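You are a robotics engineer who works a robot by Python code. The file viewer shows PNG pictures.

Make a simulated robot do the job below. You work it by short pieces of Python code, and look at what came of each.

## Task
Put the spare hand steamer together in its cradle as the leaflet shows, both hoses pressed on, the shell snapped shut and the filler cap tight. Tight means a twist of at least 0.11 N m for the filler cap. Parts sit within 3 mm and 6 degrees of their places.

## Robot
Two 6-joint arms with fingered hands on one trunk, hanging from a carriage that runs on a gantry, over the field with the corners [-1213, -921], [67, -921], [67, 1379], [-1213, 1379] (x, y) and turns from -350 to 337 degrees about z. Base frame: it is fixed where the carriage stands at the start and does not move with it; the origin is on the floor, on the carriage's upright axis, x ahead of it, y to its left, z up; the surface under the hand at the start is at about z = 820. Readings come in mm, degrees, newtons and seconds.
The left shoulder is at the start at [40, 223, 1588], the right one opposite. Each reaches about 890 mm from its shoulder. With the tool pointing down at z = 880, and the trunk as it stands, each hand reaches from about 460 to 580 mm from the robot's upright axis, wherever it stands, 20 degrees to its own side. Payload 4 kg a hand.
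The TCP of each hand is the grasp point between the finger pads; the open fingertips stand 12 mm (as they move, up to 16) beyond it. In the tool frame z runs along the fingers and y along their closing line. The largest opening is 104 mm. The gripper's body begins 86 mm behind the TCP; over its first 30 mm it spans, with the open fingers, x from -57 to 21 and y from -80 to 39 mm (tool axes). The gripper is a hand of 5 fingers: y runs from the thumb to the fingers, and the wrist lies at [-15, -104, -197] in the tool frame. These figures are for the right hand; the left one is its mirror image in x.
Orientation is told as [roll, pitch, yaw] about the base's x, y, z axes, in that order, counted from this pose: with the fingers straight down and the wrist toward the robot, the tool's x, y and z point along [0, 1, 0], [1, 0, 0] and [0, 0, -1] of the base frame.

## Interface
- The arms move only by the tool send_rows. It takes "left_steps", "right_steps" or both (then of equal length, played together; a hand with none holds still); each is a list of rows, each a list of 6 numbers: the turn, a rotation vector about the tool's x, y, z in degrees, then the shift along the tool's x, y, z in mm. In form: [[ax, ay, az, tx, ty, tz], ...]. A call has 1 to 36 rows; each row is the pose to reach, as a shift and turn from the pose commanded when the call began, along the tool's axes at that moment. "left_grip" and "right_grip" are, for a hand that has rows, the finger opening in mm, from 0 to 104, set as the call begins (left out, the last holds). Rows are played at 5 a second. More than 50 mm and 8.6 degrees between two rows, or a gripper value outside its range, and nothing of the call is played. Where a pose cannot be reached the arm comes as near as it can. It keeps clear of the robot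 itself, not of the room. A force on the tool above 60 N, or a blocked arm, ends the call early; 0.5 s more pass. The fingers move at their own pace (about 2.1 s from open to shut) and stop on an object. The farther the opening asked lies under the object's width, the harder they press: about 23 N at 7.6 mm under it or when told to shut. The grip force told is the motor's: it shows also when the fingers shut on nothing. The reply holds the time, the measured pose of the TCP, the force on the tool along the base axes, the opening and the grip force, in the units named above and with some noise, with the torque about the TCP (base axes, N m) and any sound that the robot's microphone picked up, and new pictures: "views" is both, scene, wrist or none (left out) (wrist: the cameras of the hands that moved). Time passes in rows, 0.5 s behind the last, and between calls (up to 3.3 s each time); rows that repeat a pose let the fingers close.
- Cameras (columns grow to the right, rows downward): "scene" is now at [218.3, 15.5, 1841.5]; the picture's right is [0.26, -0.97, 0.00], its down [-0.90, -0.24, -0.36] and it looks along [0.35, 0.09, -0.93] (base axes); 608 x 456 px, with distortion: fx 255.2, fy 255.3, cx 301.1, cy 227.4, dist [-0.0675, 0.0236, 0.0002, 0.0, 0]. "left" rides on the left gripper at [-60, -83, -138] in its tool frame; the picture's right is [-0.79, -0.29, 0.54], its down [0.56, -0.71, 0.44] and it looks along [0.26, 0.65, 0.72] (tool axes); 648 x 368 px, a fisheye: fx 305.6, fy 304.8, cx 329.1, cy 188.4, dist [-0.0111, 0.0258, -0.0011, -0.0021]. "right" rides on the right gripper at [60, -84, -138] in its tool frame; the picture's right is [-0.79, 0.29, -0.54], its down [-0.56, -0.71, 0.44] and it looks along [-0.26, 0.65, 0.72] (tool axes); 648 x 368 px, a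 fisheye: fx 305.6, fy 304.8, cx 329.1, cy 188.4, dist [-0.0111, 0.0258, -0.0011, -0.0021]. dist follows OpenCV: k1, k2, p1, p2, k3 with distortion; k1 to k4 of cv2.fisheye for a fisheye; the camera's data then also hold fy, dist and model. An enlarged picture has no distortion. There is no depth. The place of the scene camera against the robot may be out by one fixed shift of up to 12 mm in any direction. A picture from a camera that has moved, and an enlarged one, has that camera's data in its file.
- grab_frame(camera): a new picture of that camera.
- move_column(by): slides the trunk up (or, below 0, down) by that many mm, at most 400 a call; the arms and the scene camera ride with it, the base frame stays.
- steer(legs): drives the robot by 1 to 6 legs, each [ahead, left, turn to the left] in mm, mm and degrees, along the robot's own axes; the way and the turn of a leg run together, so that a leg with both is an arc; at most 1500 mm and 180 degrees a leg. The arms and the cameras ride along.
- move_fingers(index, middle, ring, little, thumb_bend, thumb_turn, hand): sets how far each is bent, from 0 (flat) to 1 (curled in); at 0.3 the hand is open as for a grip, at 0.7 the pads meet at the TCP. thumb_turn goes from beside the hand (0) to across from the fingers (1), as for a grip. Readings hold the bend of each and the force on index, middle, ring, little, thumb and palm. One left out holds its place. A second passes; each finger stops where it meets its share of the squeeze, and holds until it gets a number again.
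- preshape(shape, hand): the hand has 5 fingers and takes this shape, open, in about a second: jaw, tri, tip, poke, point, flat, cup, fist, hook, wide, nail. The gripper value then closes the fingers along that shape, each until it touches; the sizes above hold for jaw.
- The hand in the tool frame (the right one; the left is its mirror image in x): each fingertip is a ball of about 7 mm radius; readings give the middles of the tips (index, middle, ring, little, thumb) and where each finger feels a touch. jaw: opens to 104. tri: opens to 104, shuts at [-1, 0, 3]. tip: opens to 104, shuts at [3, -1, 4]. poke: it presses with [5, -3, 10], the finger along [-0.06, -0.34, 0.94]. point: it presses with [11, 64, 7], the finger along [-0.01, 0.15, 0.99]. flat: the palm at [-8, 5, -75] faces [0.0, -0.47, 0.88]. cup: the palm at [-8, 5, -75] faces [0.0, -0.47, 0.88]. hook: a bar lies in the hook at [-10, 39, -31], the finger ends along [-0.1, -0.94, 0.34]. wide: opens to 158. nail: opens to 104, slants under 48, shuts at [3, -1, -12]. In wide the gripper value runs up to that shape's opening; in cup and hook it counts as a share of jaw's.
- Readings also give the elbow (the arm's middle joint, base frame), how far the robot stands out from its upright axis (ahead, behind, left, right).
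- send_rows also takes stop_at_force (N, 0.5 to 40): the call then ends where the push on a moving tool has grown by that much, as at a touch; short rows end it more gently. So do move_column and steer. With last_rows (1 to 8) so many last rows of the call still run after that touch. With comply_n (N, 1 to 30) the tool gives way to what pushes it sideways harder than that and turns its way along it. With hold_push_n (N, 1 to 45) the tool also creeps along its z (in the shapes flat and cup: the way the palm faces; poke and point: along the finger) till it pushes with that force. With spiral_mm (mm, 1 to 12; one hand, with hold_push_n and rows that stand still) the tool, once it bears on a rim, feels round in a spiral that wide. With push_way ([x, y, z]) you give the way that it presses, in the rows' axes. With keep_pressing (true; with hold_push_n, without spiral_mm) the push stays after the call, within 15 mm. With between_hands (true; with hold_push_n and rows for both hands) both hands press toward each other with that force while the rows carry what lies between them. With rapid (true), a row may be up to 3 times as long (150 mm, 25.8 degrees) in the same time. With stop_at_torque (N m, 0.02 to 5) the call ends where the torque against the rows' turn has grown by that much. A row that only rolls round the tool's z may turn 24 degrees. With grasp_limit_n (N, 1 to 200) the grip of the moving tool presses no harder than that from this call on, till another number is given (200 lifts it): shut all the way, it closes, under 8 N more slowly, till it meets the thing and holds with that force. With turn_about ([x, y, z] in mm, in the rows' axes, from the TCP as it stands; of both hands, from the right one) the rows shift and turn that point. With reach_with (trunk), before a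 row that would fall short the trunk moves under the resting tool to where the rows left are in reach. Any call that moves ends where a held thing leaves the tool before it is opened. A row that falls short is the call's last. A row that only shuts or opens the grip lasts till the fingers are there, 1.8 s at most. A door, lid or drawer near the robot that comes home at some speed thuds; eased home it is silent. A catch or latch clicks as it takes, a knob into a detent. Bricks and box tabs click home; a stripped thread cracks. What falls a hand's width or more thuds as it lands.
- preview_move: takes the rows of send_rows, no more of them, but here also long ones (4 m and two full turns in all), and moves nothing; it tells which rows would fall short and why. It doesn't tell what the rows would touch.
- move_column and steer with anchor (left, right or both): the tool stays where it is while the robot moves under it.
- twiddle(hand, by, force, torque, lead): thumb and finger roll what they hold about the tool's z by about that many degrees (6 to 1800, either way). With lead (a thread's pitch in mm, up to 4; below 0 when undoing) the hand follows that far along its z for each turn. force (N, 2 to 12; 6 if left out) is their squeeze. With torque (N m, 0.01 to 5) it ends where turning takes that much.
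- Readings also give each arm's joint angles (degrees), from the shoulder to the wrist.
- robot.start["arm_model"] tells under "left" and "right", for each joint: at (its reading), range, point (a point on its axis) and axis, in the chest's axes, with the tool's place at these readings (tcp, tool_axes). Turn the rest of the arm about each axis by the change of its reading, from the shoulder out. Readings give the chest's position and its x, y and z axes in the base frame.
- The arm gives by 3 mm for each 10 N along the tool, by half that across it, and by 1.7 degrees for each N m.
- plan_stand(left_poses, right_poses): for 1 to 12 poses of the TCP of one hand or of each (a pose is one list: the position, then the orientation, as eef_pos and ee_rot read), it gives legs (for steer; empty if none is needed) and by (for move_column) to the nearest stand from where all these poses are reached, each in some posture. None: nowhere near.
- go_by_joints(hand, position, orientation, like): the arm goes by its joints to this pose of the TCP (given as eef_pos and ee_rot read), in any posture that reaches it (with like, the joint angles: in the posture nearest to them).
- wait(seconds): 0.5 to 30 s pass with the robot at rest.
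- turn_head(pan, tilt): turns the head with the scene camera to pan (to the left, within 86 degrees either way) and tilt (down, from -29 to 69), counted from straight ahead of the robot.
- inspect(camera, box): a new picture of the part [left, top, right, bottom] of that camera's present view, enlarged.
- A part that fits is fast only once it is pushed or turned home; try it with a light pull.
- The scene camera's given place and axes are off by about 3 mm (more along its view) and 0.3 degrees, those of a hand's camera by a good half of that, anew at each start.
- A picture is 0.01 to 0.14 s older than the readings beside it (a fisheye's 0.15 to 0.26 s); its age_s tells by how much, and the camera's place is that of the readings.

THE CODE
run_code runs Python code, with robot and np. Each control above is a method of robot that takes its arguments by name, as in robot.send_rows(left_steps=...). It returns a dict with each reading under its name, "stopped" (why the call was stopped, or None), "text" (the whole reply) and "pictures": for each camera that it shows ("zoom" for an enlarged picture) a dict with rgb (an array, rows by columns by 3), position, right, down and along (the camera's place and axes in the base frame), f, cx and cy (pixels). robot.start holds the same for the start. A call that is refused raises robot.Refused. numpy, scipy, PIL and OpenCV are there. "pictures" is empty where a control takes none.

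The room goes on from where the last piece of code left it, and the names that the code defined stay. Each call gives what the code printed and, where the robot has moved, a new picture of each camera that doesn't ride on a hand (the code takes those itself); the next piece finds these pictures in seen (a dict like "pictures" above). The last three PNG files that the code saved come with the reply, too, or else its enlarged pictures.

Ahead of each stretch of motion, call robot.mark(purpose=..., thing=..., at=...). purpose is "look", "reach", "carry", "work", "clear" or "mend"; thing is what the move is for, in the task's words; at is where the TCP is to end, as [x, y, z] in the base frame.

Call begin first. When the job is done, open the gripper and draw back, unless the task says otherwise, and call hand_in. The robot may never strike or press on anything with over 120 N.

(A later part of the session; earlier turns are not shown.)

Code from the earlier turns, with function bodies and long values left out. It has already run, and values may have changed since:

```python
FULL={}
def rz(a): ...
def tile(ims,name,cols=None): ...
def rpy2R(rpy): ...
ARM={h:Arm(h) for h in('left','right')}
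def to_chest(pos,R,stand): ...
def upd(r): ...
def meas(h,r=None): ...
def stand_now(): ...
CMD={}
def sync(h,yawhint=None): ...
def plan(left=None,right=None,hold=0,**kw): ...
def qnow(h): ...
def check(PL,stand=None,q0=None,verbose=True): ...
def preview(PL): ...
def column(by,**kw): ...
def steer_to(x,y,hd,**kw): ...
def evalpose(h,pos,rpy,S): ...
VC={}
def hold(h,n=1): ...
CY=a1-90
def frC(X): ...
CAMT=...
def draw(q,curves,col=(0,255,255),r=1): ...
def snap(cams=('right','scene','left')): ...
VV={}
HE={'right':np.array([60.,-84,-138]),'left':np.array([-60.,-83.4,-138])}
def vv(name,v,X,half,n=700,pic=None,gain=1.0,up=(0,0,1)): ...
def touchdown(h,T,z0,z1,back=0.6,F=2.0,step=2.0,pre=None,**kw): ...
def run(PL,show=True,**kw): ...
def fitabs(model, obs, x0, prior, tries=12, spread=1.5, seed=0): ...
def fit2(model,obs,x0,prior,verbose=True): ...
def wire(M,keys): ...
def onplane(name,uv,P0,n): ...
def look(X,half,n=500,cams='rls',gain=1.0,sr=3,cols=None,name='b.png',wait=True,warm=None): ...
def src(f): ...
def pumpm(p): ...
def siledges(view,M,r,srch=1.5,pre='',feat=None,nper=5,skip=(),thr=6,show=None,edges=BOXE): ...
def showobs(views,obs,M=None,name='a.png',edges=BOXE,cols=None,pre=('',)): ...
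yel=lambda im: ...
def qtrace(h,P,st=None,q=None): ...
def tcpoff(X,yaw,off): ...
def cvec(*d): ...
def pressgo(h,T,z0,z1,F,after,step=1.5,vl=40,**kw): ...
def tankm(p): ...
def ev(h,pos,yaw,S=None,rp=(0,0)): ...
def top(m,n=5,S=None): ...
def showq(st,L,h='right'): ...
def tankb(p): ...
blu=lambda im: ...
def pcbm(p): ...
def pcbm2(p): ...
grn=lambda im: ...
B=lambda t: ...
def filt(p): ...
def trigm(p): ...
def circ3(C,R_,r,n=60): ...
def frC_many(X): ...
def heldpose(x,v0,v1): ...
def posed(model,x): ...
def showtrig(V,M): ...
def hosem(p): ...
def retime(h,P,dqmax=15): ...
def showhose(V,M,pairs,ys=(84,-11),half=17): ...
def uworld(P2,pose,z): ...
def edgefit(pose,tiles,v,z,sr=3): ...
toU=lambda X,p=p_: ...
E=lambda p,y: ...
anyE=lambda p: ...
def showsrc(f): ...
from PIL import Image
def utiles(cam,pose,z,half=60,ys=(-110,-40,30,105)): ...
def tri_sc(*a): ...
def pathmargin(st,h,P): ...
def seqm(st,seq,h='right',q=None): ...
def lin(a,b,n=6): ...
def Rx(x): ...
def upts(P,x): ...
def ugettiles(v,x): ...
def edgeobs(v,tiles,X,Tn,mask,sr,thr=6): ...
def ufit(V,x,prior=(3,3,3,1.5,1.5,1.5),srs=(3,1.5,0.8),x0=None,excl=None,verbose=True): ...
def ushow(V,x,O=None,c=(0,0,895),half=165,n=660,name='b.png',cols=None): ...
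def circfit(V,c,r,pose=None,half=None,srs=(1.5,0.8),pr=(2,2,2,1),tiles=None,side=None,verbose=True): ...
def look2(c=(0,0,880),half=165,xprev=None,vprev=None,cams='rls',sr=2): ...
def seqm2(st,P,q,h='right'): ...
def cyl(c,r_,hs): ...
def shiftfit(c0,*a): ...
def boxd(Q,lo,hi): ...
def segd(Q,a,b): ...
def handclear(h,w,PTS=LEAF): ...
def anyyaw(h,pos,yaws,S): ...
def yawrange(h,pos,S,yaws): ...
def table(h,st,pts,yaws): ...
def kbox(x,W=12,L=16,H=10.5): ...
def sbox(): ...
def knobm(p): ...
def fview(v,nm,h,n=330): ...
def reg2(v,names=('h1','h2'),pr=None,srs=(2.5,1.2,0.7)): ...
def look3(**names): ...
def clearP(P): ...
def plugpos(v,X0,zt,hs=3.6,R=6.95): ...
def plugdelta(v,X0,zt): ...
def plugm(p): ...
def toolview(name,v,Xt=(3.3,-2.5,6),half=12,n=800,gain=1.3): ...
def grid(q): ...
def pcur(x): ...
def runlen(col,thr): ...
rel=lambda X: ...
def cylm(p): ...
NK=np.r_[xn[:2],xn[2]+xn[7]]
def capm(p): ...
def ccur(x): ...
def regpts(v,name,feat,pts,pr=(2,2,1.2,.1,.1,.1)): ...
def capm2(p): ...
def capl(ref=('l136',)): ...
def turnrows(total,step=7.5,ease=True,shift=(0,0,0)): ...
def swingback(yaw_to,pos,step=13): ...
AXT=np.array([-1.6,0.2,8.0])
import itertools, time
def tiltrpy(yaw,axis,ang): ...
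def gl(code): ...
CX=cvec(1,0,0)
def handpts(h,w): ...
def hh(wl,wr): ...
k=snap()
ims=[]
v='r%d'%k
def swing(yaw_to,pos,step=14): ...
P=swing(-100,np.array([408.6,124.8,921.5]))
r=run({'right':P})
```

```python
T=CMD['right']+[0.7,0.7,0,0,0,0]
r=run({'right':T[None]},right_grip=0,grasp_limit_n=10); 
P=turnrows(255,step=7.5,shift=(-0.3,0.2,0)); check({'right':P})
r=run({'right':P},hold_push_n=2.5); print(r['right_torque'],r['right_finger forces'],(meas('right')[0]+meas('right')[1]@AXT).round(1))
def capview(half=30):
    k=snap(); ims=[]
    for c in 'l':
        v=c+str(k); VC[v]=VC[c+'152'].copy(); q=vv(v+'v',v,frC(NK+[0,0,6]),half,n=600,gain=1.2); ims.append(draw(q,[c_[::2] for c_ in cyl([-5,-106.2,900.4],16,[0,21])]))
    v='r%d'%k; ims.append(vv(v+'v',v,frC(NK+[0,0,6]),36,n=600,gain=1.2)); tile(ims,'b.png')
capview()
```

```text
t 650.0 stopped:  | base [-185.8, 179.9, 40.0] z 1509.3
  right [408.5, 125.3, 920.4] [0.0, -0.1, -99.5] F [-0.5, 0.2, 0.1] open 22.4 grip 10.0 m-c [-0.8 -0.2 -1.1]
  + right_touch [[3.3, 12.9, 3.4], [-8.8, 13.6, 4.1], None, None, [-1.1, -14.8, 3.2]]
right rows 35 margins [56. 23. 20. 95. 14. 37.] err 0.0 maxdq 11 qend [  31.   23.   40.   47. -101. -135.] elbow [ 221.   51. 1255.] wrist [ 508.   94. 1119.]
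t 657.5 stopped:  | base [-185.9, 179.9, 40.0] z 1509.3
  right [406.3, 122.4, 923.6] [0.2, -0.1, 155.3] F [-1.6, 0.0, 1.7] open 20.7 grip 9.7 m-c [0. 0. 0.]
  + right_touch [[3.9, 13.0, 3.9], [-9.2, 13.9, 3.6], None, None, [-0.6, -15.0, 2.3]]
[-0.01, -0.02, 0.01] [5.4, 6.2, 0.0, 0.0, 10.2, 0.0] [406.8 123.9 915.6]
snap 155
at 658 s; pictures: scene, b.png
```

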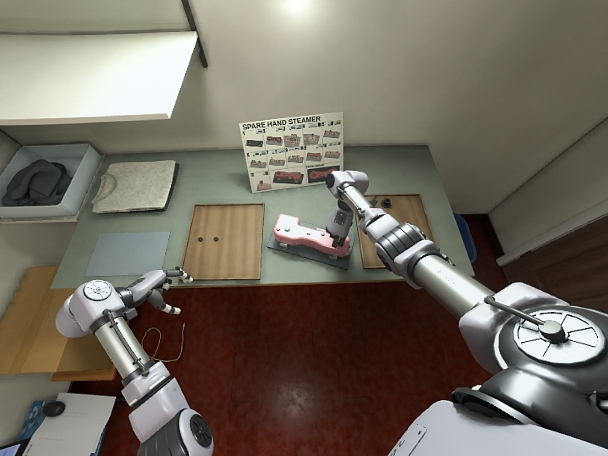

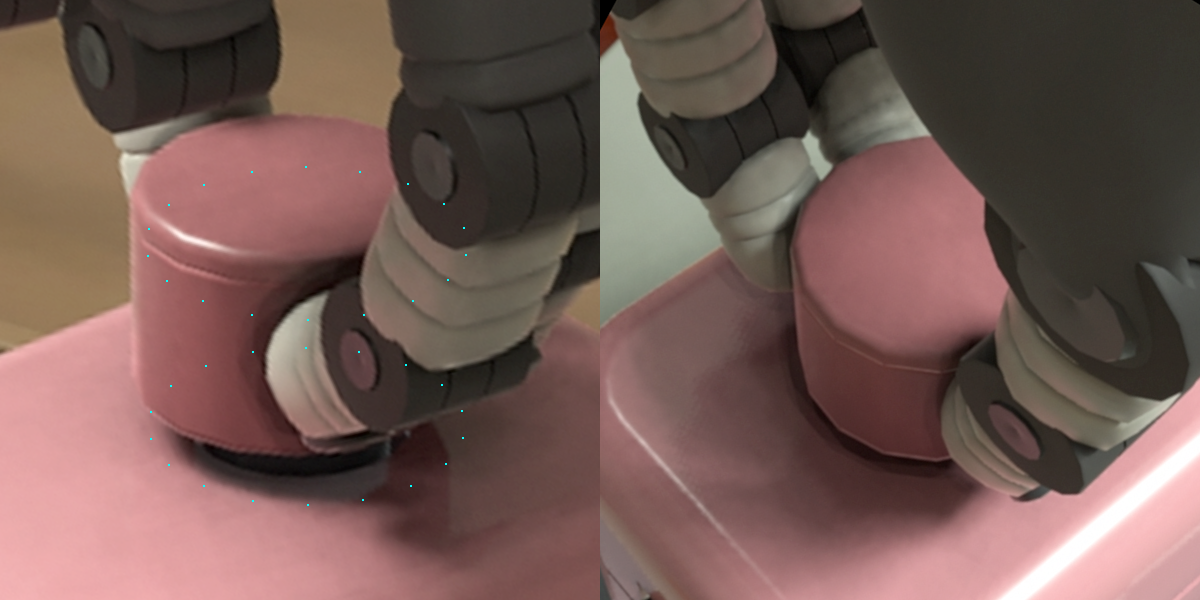

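```python
run(hold('right',1),right_grip=46,show=False)
P=swing(-100,np.array([409.2,125.0,924.5])); r=run({'right':P})
r=run(hold('right',1),right_grip=0,grasp_limit_n=10); 
P=turnrows(255,step=7.5,shift=(-0.3,0.4,0)); check({'right':P})
r=run({'right':P},hold_push_n=2.5); print(r['right_torque'],r['right_finger forces'],(meas('right')[0]+meas('right')[1]@AXT).round(1))
capview()
```

```text
t 664.1 stopped:  | base [-185.9, 179.9, 40.0] z 1509.4
  right [409.2, 126.9, 924.3] [-0.1, -0.4, -100.0] F [-0.5, 0.1, -0.4] open 45.4 grip 0.0 m-c [ 0.   1.9 -0.2]
t 665.4 stopped:  | base [-185.8, 179.9, 40.0] z 1509.3
  right [409.1, 126.6, 924.2] [-0.1, -0.4, -100.0] F [0.3, -0.7, 0.2] open 22.3 grip 8.7 m-c [-0.1  1.6 -0.3]
  + right_mean force [-0.13, -0.26, 0.35]
  + right_touch [[5.7, 12.8, 4.3], [-7.9, 14.0, 4.4], None, None, [-2.4, -16.4, 2.1]]
right rows 35 margins [56. 23. 22. 94. 14. 38.] err 0.0 maxdq 11 qend [  31.   24.   42.   47. -101. -134.] elbow [ 219.   48. 1253.] wrist [ 508.   93. 1122.]
t 672.9 stopped:  | base [-185.9, 179.9, 40.0] z 1509.4
  right [406.6, 124.7, 925.3] [-0.2, 0.0, 155.0] F [-3.0, -1.4, 3.6] open 20.7 grip 10.1 m-c [0. 0. 0.]
  + right_touch [[5.5, 11.8, 4.0], [-8.2, 13.6, 4.1], None, None, [-0.7, -16.5, 3.8]]
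[0.0, 0.0, 0.01] [6.6, 6.1, 0.1, 0.0, 10.0, 0.0] [407.1 126.3 917.3]
snap 156
at 673 s; pictures: scene, b.png
```

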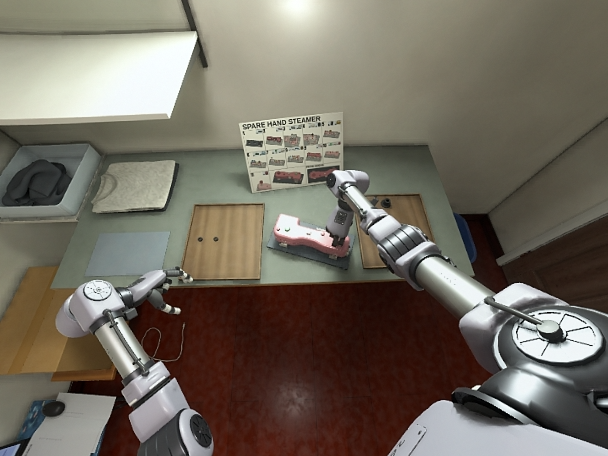

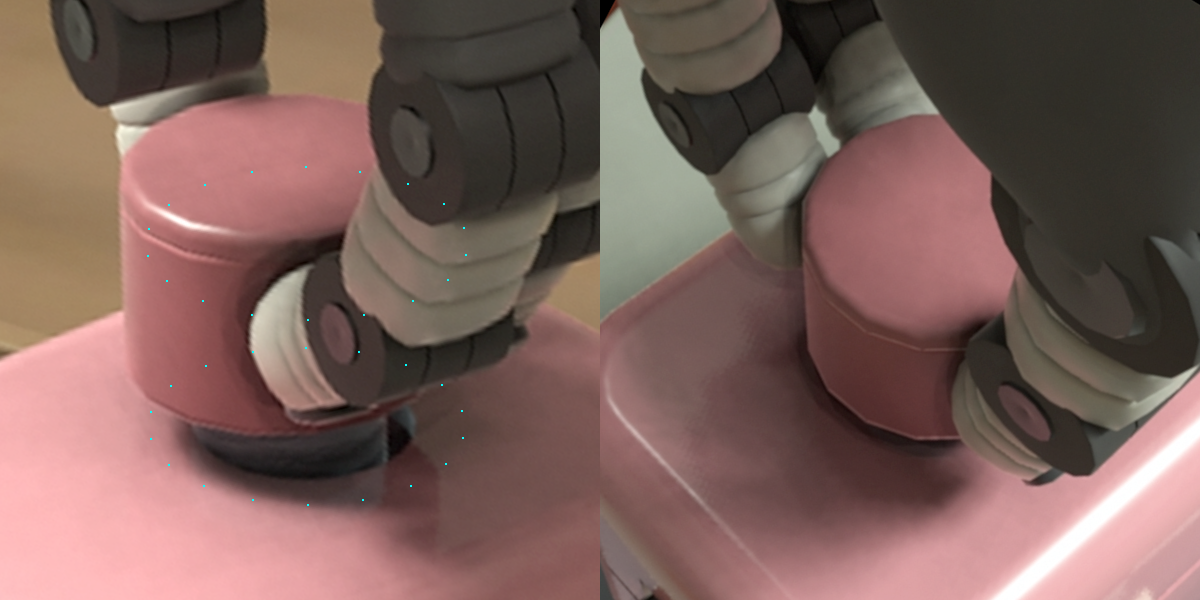

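```python
T=CMD['right'].copy(); P=np.array([T+[-0.9*min(1,d/2),-1.0*min(1,d/2),d,0,0,0] for d in (1,2,3.2,4.4,5.6,7,9)])
r=run({'right':P},stop_at_force=5.5); capview()
```

```text
t 674.6 stopped:  | base [-185.9, 179.9, 40.0] z 1509.4
  right [407.0, 123.6, 934.5] [-0.2, 0.0, 155.0] F [-0.7, 0.5, -0.9] open 20.7 grip 9.9 m-c [ 1.3 -0.1  0.2]
  + right_touch [[4.5, 12.2, 4.0], [-8.4, 15.0, 3.5], None, None, [-2.3, -15.1, 3.4]]
snap 157
at 675 s; pictures: scene, b.png
```

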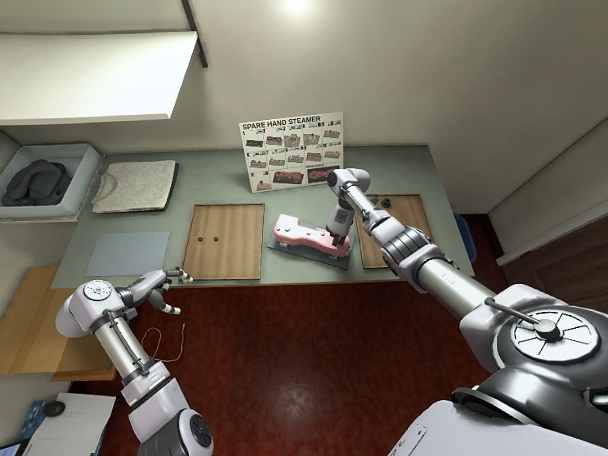

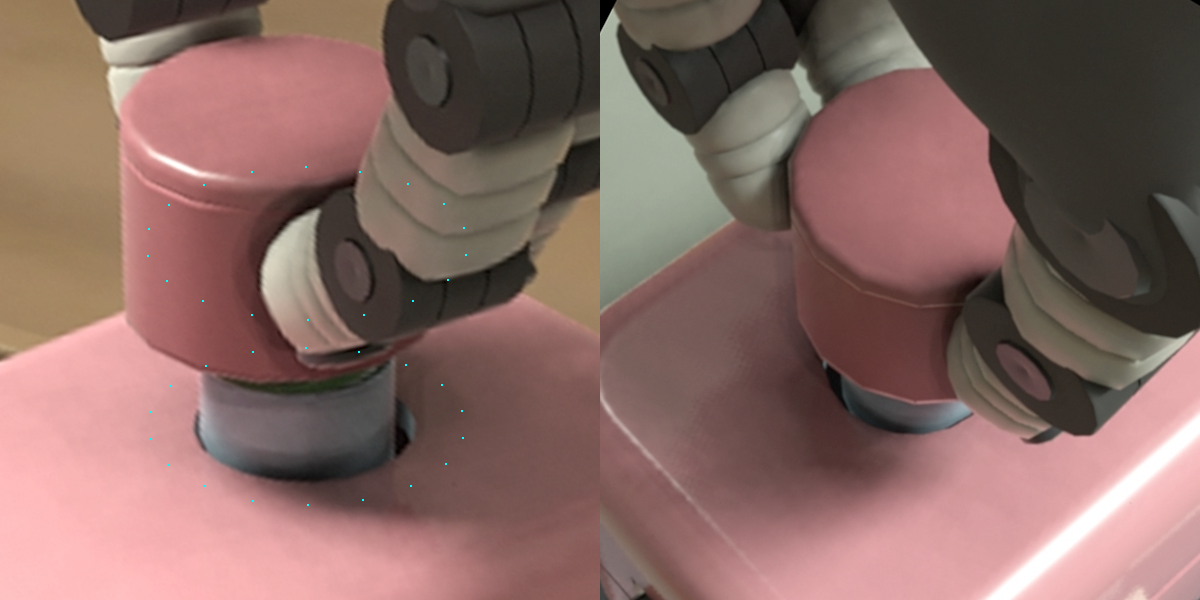

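```python
robot.mark(purpose='mend',thing='filler cap',at=[368.,-38.,843.])
T=CMD['right'].copy(); G=np.array([368,-38,852,0,0,100.])
PL=plan(right=[T+[0,0,16,0,0,0],np.r_[385,25,946,0,0,118],G+[0,0,30,0,0,0],G],vl=30,blend=12); check(PL); print(PL['right'][:,[0,1,2,5]].round(0))
r=run(PL)
r=touchdown('right',G,849,838,back=0.5,F=2.0,step=2.0)
```

```text
right rows 12 margins [58. 48. 31. 72. 10. 43.] err 0.0 maxdq 7 qend [  -2.   41.   54.   90.  -66. -105.] elbow [ 149. -128. 1250.] wrist [ 401. -138. 1049.]
[[406. 123. 943. 155.]
 [403. 112. 950. 151.]
 [399.  94. 949. 144.]
 [396.  75. 948. 137.]
 [392.  57. 947. 130.]
 [388.  39. 947. 123.]
 [383.  19. 940. 116.]
 [378.  -0. 920. 111.]
 [373. -19. 901. 105.]
 [368. -37. 880. 100.]
 [368. -38. 861. 100.]
 [368. -38. 852. 100.]]
t 677.5 stopped:  | base [-185.9, 179.9, 40.0] z 1509.4
  right [368.1, -38.1, 852.1] [-0.1, 0.2, 99.8] F [0.0, -0.1, -0.7] open 21.8 grip 9.9 m-c [ 0.1 -0.1  0.1]
  + right_touch [[4.1, 12.5, 4.1], [-7.2, 14.3, 3.9], None, None, [-1.5, -15.3, 3.1]]
t 679.4 stopped: stopped in row 7 (right hand): the force on the tool changed by as much as was asked; the commanded pose now l | base [-185.8, 179.9, 40.0] z 1509.3
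  right [367.9, -37.8, 842.3] [-0.1, 0.2, 99.9] F [-0.3, 0.0, 1.2] open 21.9 grip 10.2 m-c [0. 0. 0.]
  + right_touch [[6.2, 12.6, 4.8], [-8.2, 13.5, 4.0], None, None, [-2.6, -15.1, 3.1]]
at 679 s; pictures: scene
```

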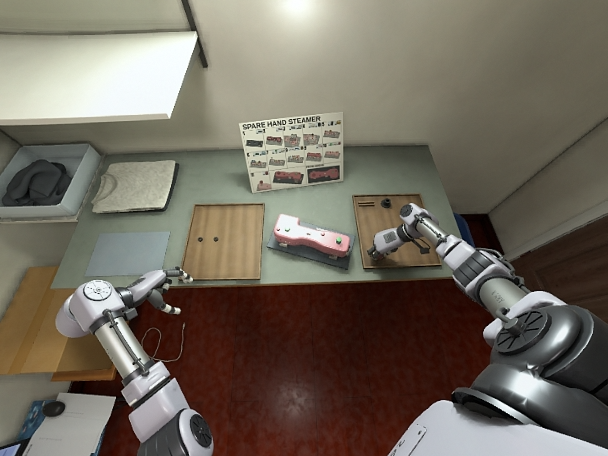

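```python
CAPSET=CMD['right'].copy()
def xfer(w,Sa,Sb):
    """pose w as held at stand Sa -> the same arm posture at stand Sb"""
    d=Sb[2]-Sa[2]; p=rz(d)@(w[:3]-[Sa[0],Sa[1],Sa[3]])+[Sb[0],Sb[1],Sb[3]]; return np.r_[p,w[3],w[4],w[5]+d]
WL=np.r_[frC([-5.7,-2,888.5]),tiltrpy(CY,CX,-4)]; WR=np.r_[frC([-4.5,-105,928]),tiltrpy(80,CX,20)]
SG=np.array(list(itertools.product(range(-290,-189,10),range(10,121,10),(0,2.5,5,7.5,10),(1340,1370,1400,1430))),float)
m=np.min([evalpose('left',WL[:3]+[0,0,dz],WL[3:],SG)[0] for dz in (0,60)]+[evalpose('right',WR[:3]+[0,0,dz],WR[3:],SG)[0] for dz in (0,45)],axis=0)
i=np.argsort(-m)[:8]; print(np.c_[SG[i],m[i]].round(1))
```

```text
[[-240.    60.     5.  1400.    11.7]
 [-270.    60.     5.  1340.    11.7]
 [-250.    60.     5.  1370.    11.5]
 [-260.    60.     5.  1340.    11.4]
 [-270.    50.     5.  1340.    11.4]
 [-250.    80.     2.5 1370.    11.4]
 [-260.    30.     7.5 1340.    11.3]
 [-260.    80.     2.5 1340.    11.3]]
at 679 s; pictures: none, as the robot has not moved
```

```python
S2=np.array([-240,60,5,1400.])
robot.mark(purpose='mend',thing='filler cap',at=[368.,-38.,885.])
T=CMD['right'].copy(); r=run({'right':np.array([T,T,T,T+[0,0,4,0,0,0],T+[0,0,16,0,0,0],T+[0,0,42,0,0,0]])},right_grip=46)
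Sn=stand_now(); HL=xfer(WL+[0,0,62,0,0,0],S2,Sn); HR=xfer(WR+[0,0,48,0,0,0],S2,Sn); print(HL.round(1),HR.round(1))
k=snap(); v='s%d'%k; VC[v]=VC['s152'].copy(); tile([vv(v+'v',v,[366,-38,835],60,n=500),vv('r%dv'%k,'r%d'%k,[366,-38,835],50,n=500)],'b.png')
T=CMD['right'].copy()
PL=plan(right=[np.r_[345,10,1000,3,0,T[5]],np.r_[330,300,1120,0.5*(HR[3:]+T[3:])],HR],left=[CMD['left']+[0,20,40,0,0,0],HL],vl=42,blend=60); check(PL); print(np.c_[PL['right'][:,[0,1,2,5]],PL['left'][:,[0,1,2,5]],[hh(a,b) for a,b in zip(PL['left'],PL['right'])]].round(0)); print(preview(PL))
```

```text
t 682.1 stopped:  | base [-185.8, 179.9, 40.0] z 1509.3
  right [367.4, -37.9, 884.7] [-0.1, 0.3, 99.8] F [-0.5, 0.2, -0.5] open 45.4 grip 0.0 m-c [-0.5 -0.1  0.4]
[ 273.7  700.6 1059.8   -4.     0.    16.2] [ 303.6  602.  1085.3   -3.2  -19.8  115.6]
snap 158
left rows 20 margins [ 99.  12.  31. 127.  19. 143.] err 0.0 maxdq 3 qend [ 42. -11.  51.   7. -60. -19.] elbow [ -66.  483. 1279.] wrist [ 165.  699. 1255.]
right rows 20 margins [40. 12. 31. 64. 23. 78.] err 0.0 maxdq 11 qend [ 43. -11.  52.  45. -73. -75.] elbow [ 139.  247. 1285.] wrist [ 378.  455. 1236.]
[[ 365.  -33.  897.  100.  183.  601. 1075.   -8.  581.]
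 [ 360.  -22.  923.  100.  183.  606. 1083.   -8.  572.]
 [ 353.   -6.  960.  100.  184.  612. 1093.   -7.  561.]
 [ 347.   16.  993.  100.  188.  620. 1101.   -7.  547.]
 [ 343.   50. 1016.  101.  193.  628. 1103.   -5.  522.]
 [ 341.   87. 1032.  102.  199.  634. 1102.   -4.  491.]
 [ 339.  125. 1048.  103.  205.  639. 1099.   -2.  458.]
 [ 337.  163. 1063.  104.  210.  644. 1096.   -1.  424.]
 [ 335.  201. 1079.  105.  216.  649. 1093.    1.  390.]
 [ 333.  239. 1094.  106.  222.  654. 1089.    2.  357.]
 [ 331.  277. 1109.  107.  228.  660. 1086.    4.  325.]
 [ 328.  317. 1115.  108.  233.  665. 1083.    6.  291.]
 [ 325.  358. 1113.  109.  239.  670. 1080.    7.  256.]
 [ 321.  398. 1109.  110.  245.  675. 1076.    9.  221.]
 [ 318.  439. 1104.  111.  251.  680. 1073.   10.  186.]
 [ 314.  479. 1099.  112.  256.  685. 1070.   12.  150.]
 [ 311.  520. 1095.  113.  262.  690. 1066.   13.  113.]
 [ 307.  560. 1090.  114.  268.  695. 1063.   15.   76.]
 [ 305.  589. 1087.  115.  272.  699. 1061.   16.   50.]
 [ 304.  602. 1085.  116.  274.  701. 1060.   16.   37.]]
preview: every row is in reach
left fingertips at the last pose, as now bent (base frame): [[318.0, 703.0, 1058.0], [312.0, 721.0, 1056.0], [259.0, 727.0, 1115.0], [252.0, 742.0, 1120.0], [232.0, 688.0, 1058.0]]
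right fingertips at the last pose, as now bent (base frame): [[285.0, 626.0, 1091.0], [301.0, 633.0, 1092.0], [336.0, 589.0, 1136.0], [352.0, 592.0, 1142.0], [317.0, 577.0, 1071.0]]
{'stopped': None, 'text': 'every row is in reach\nleft fingertips at the last pose, as now bent (base frame): [[318.0, 703.0, 1058.0], [312.0, 721.0, 1056.0], [259.0, 727.0, 1115.0], [252.0, 742.0, 1120.0], [232.0, 688.0, 1058.0]]\nright fingertips at the last pose, as now bent (base frame): [[285.0, 626.0, 1091.0], [301.0, 633.0, 1092.0], [336.0, 589.0, 1136.0], [352.0, 592.0, 1142.0], [317.0, 577.0, 1071.0]]', 'every row is in reach': '', 'left fingertips at the last pose, as now bent (base frame)': [[318.0, 703.0, 1058.0], [312.0, 721.0, 1056.0], [259.0, 727.0, 1115.0], [252.0, 742.0, 1120.0], [232.0, 688.0, 1058.0]], 'right fingertips at the last pose, as now bent (base frame)': [[285.0, 626.0, 1091.0], [301.0, 633.0, 1092.0], [336.0, 589.0, 1136.0], [352.0, 592.0, 1142.0], [317.0, 577.0, 1071.0]], 'pictures': {}}
at 682 s; pictures: scene, b.png
```

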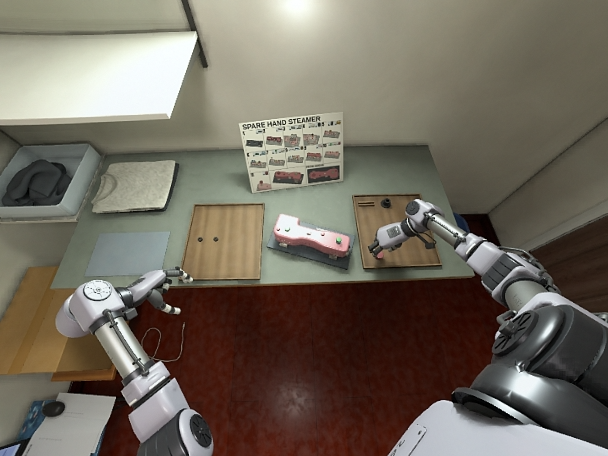

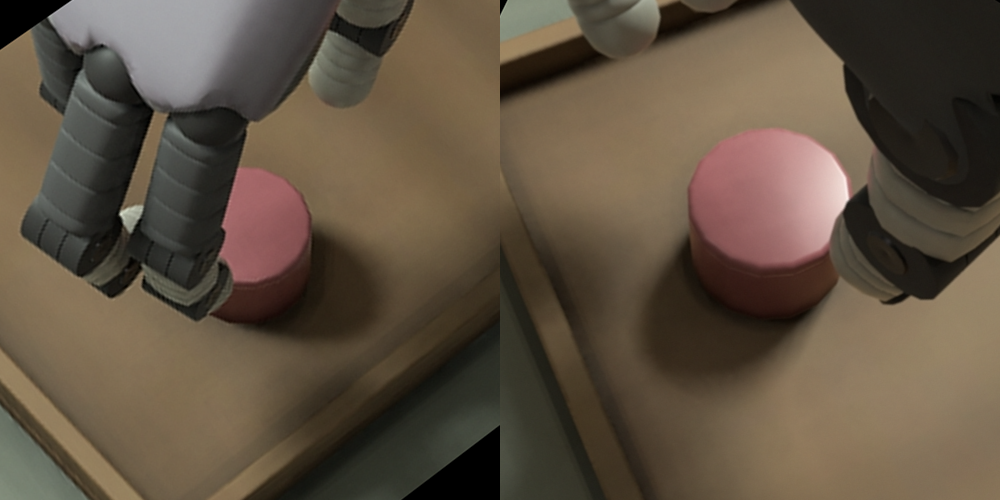

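```python
Sn=stand_now(); A_=ARM['right']; q=qnow('right'); w=CMD['right']
seq=[np.r_[Sn[:3]+(S2[:3]-Sn[:3])*u,Sn[3]] for u in np.linspace(0,1,7)]+[np.r_[S2[:3],z] for z in (1470,1435,1400)]
for s_ in seq:
    p,R=to_chest(w[:3],rpy2R(w[3:]),s_); q,e=A_.ik(p,R,q); print(s_.round(0),q.round(0),A_.margin(q).round(0),round(e,1))
print('column first')
q=qnow('right')
seq=[np.r_[Sn[:3],z] for z in (1470,1435,1400)]+[np.r_[Sn[:3]+(S2[:3]-Sn[:3])*u,1400] for u in np.linspace(0,1,7)]
for s_ in seq:
    p,R=to_chest(w[:3],rpy2R(w[3:]),s_); q,e=A_.ik(p,R,q); print(s_.round(0),q.round(0),A_.margin(q).round(0),round(e,1), xfer(CMD['left'],Sn,s_)[:3].round(0))
```

```text
[-187.  178.   40. 1509.] [-10.  46.  66.  93. -63. -97.] [56. 69. 46. 71. 48. 75.] 0.0
[-196.  158.   34. 1509.] [  3.  38.  62.  79. -71. -96.] [69. 61. 42. 85. 44. 76.] 0.0
[-205.  139.   28. 1509.] [ 16.  29.  55.  67. -77. -98.] [82. 52. 35. 97. 38. 74.] 0.0
[-213.  119.   22. 1509.] [  29.   20.   41.   56.  -78. -103.] [ 95.  43.  21. 108.  37.  69.] 0.0
[-222.   99.   17. 1509.] [  43.   12.   19.   48.  -73. -111.] [109.  35.  -1. 116.  42.  61.] 17.9
[-231.   80.   11. 1509.] [  42.    5.   27.   40.  -76. -105.] [108.  28.   7. 124.  39.  67.] 38.1
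[-240.   60.    5. 1509.] [  44.   -2.   27.   34.  -75. -103.] [110.  21.   7. 130.  40.  69.] 62.2
[-240.   60.    5. 1470.] [  46.   -2.   27.   34.  -78. -102.] [112.  21.   7. 130.  37.  70.] 40.2
[-240.   60.    5. 1435.] [  49.   -2.   27.   35.  -80. -101.] [115.  21.   7. 129.  35.  71.] 21.8
[-240.   60.    5. 1400.] [  53.   -2.   23.   36.  -81. -101.] [117.  21.   3. 128.  34.  71.] 0.0
column first
[-187.  178.   40. 1470.] [-17.  53.  77.  98. -60. -91.] [49. 76. 57. 66. 45. 81.] 0.0 [ 183.  600. 1032.]
[-187.  178.   40. 1435.] [-23.  60.  84. 104. -55. -87.] [43. 83. 60. 60. 40. 85.] 0.0 [183. 600. 997.]
[-187.  178.   40. 1400.] [-30.  70.  90. 114. -48. -86.] [36. 77. 54. 50. 33. 86.] 0.0 [183. 600. 962.]
[-187.  178.   40. 1400.] [-30.  70.  90. 114. -48. -86.] [36. 77. 54. 50. 33. 86.] 0.0 [183. 600. 962.]
[-196.  158.   34. 1400.] [-10.  53.  89.  90. -68. -78.] [56. 76. 55. 74. 47. 94.] 0.0 [215. 540. 962.]
[-205.  139.   28. 1400.] [  6.  39.  84.  75. -82. -78.] [72. 62. 60. 89. 33. 94.] 0.0 [243. 477. 962.]
[-213.  119.   22. 1400.] [ 18.  26.  76.  62. -91. -81.] [ 84.  49.  56. 102.  24.  91.] 0.0 [266. 410. 962.]
[-222.   99.   17. 1400.] [ 28.  15.  66.  51. -94. -87.] [ 94.  38.  46. 113.  21.  85.] 0.0 [284. 340. 962.]
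[-231.   80.   11. 1400.] [ 38.   6.  52.  42. -92. -92.] [104.  29.  32. 122.  23.  80.] 0.0 [297. 268. 962.]
[-240.   60.    5. 1400.] [  53.   -2.   23.   36.  -81. -101.] [117.  21.   3. 128.  34.  71.] 0.0 [305. 193. 962.]
at 682 s; pictures: none, as the robot has not moved
```

```python
Sn=stand_now(); HR=WR+[0,0,48,0,0,0]; HL=xfer(WL+[0,0,72,0,0,0],S2,Sn)
T=CMD['right'].copy()
PL=plan(right=[np.r_[378,5,965,0.6*T[3:]+0.4*HR[3:]],HR],left=[HL],vl=30,blend=40); qq=check(PL); print(PL['right'].round(0))
q=qq['right']; w=HR
seq=[np.r_[Sn[:3],z] for z in (1470,1435,1400)]+[np.r_[Sn[:3]+(S2[:3]-Sn[:3])*u,1400] for u in np.linspace(0,1,7)]
for s_ in seq:
    p,R=to_chest(w[:3],rpy2R(w[3:]),s_); q,e=A_.ik(p,R,q); wl=xfer(HL,Sn,s_); print(s_.round(0),q.round(0),A_.margin(q).round(0),round(e,1), wl[:3].round(0),round(hh(wl,w)))
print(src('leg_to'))
```

```text
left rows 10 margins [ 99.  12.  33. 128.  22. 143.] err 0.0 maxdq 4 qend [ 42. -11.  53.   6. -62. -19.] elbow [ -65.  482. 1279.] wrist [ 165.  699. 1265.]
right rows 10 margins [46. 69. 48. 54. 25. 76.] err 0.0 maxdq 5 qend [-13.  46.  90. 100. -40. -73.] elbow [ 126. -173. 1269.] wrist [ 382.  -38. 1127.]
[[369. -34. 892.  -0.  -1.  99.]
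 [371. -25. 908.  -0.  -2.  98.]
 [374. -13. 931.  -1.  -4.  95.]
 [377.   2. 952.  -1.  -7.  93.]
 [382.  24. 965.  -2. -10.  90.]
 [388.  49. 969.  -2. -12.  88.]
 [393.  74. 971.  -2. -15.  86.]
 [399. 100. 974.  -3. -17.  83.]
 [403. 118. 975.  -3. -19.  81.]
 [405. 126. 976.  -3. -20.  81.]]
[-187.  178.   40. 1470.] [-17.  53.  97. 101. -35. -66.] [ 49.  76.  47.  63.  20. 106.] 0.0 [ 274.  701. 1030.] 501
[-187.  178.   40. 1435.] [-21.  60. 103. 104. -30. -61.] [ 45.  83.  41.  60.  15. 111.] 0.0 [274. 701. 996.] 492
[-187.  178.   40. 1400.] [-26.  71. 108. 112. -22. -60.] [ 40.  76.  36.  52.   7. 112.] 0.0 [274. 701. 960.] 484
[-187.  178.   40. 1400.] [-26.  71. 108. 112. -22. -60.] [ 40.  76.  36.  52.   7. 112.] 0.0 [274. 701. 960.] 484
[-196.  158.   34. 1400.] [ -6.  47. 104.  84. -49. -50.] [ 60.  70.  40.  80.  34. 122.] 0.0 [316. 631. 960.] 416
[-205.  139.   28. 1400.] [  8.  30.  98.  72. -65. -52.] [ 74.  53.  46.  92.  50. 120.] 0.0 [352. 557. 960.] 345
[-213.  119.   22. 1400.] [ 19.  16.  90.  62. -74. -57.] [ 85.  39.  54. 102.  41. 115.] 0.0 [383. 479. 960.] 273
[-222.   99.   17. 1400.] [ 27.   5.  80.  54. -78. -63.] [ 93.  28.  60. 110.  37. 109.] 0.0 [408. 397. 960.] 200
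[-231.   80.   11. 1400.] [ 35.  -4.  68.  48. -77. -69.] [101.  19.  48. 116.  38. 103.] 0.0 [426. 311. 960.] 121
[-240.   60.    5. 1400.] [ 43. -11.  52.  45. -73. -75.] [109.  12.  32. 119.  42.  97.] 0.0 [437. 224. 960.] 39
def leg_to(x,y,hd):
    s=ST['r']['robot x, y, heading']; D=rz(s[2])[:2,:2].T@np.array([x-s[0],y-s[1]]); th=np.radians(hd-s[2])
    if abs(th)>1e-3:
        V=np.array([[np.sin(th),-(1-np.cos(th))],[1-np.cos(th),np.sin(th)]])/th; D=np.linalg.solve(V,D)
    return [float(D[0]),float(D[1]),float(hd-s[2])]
at 682 s; pictures: none, as the robot has not moved
```

```python
robot.mark(purpose='mend',thing='upper shell',at=[float(x) for x in HR[:3]])
r=run(PL,right_grip=0,grasp_limit_n=25,left_grip=74)
r=column(1400-stand_now()[3],anchor='right')
```

```text
t 684.6 stopped:  | base [-185.9, 179.9, 40.0] z 1509.4
  left [274.1, 698.9, 1071.9] [-4.1, 0.0, 16.0] F [-0.3, 0.7, 0.5] open 73.4 grip 0.0 m-c [ 0.4 -1.7  2.1]
  right [405.0, 126.6, 974.1] [-3.1, -19.7, 80.6] F [0.4, 0.8, 0.2] open 0.2 grip 23.2 m-c [ 0.1  0.7 -1.9]
t 686.8 stopped:  | base [-185.9, 179.9, 40.0] z 1401.5
  left [274.5, 698.9, 961.5] [-4.1, -0.1, 16.0] F [0.0, 0.0, -0.4] open 73.4 grip 0.0 m-c [0. 0. 0.]
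  right [404.8, 126.6, 974.4] [-3.0, -19.7, 80.7] F [-0.2, 0.1, -0.7] open 0.2 grip 23.0 m-c [0. 0. 0.]
at 687 s; pictures: scene
```

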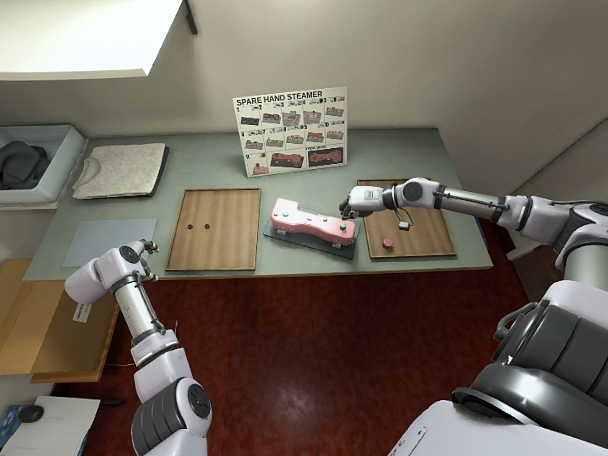

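```python
robot.mark(purpose='mend',thing='upper shell',at=[float(x) for x in WL[:3]+[0,0,72]])
r=steer_to(-239,62,5,anchor='right',stop_at_force=12); print(stand_now(),qnow('left'),qnow('right'))
r=upd(robot.turn_head(pan=8,tilt=55))
```

```text
t 692.5 stopped:  | base [-238.6, 60.4, 5.0] z 1400.7
  left [437.4, 223.4, 961.3] [-4.1, 0.1, -18.8] F [0.4, 0.8, 0.2] open 73.4 grip 0.1 m-c [0. 0. 0.]
  right [405.4, 127.6, 974.8] [-2.8, -19.7, 80.5] F [0.1, 0.0, 0.1] open 0.2 grip 22.7 m-c [0. 0. 0.]
[-239.1   60.     5.  1400.7] [ 42.  -11.5  53.6   6.7 -61.9 -18.7] [ 43.8 -11.2  50.9  44.8 -72.9 -74.9]
at 694 s; pictures: scene
```

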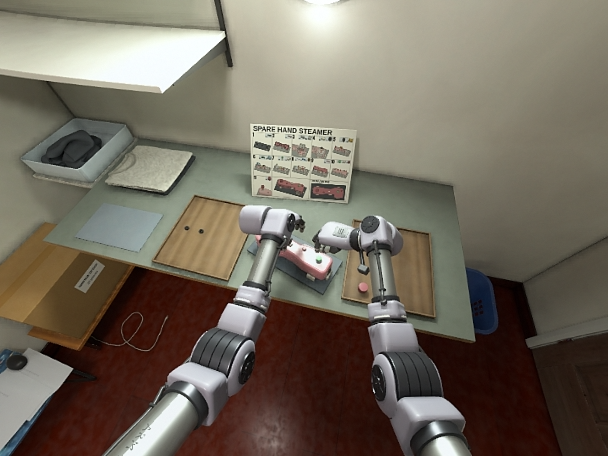

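```python
print(HE, {c:CAMT[c][0] for c in CAMT}); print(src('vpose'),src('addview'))
k=snap(); V=[c+str(k) for c in 'lsr']
tile([vv(v+'v',v,frC([-5,-40,900]),130,n=620,gain=1.1) for v in V],'b.png')
tile([Image.fromarray(FULL[c]['rgb']) for c in ('left','right')],'a.png',2)
```

```text
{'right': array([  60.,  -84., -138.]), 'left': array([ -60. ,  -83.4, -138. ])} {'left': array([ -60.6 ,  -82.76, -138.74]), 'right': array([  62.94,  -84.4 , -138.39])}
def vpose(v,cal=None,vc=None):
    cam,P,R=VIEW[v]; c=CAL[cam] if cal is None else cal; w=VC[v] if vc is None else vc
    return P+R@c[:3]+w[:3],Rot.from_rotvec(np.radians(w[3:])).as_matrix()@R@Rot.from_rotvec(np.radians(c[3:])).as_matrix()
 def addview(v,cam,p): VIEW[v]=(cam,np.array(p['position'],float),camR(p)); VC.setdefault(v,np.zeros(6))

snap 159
at 694 s; pictures: b.png, a.png
```

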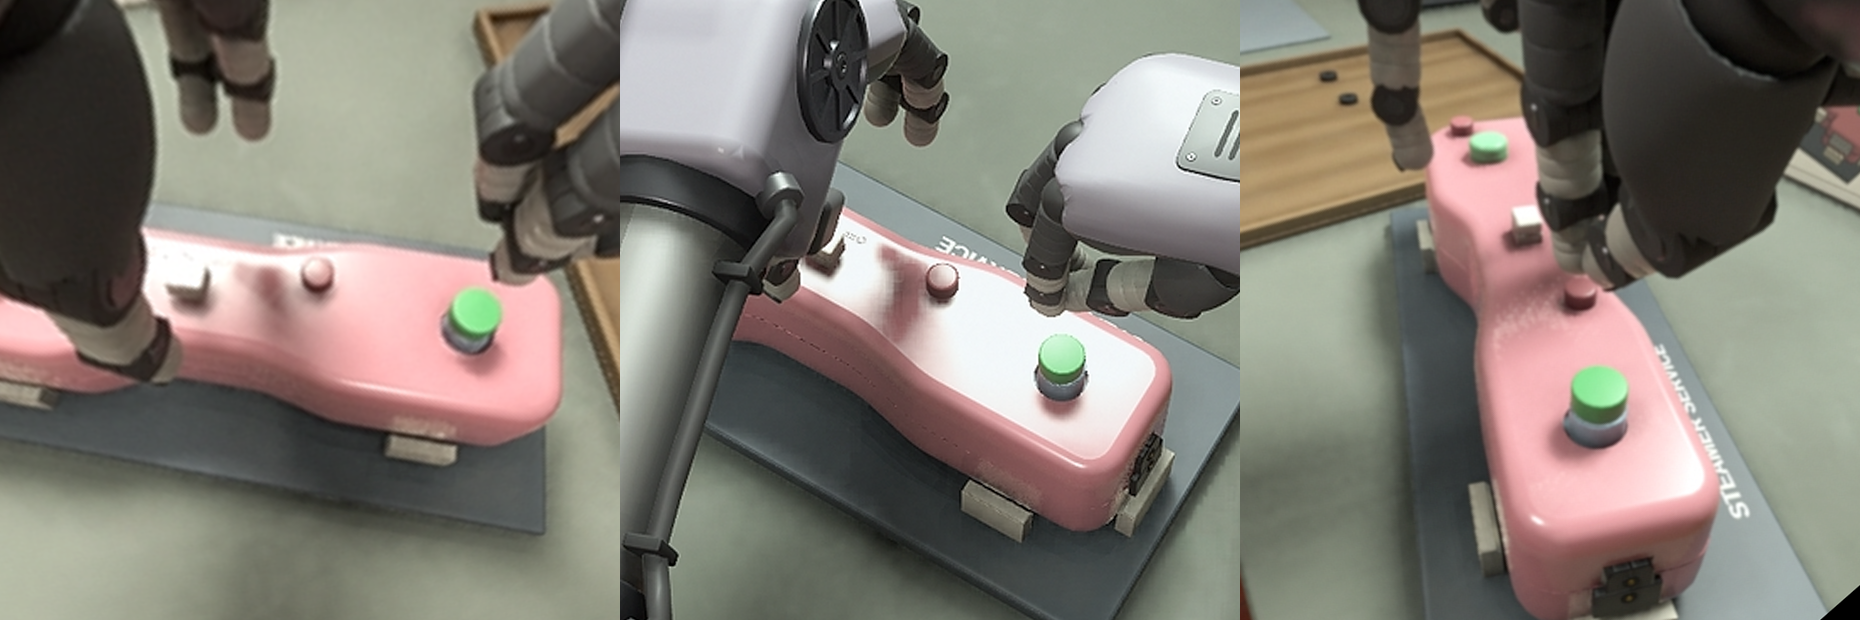

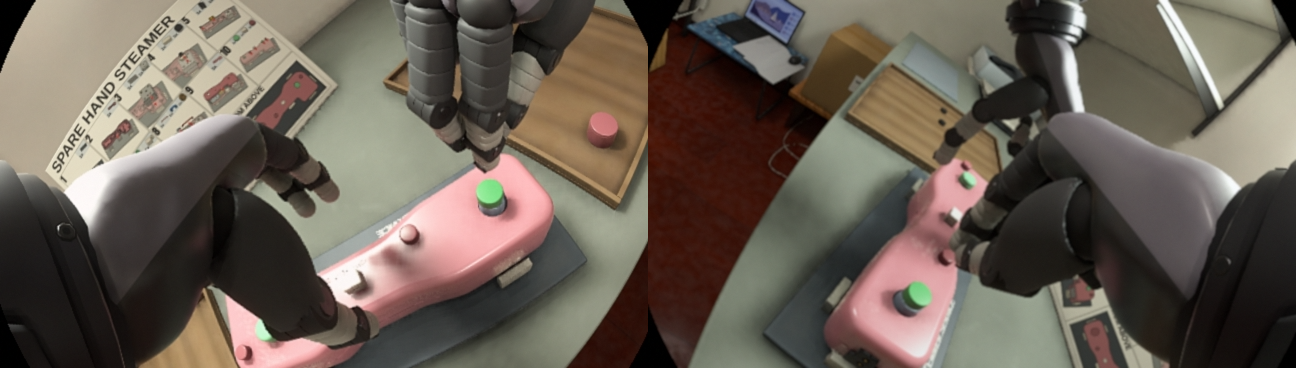

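```python
tile([VV[n][1] for n in ('r97v','l97v','s97v')],'a.png')
tile([VV[n][1] for n in ('r84v','l84v','l85v','s85v')],'b.png',2)
tile([VV[n][1] for n in ('r100v','l100v','s100v')],'c.png')
```

```text
at 694 s; pictures: a.png, b.png, c.png
```

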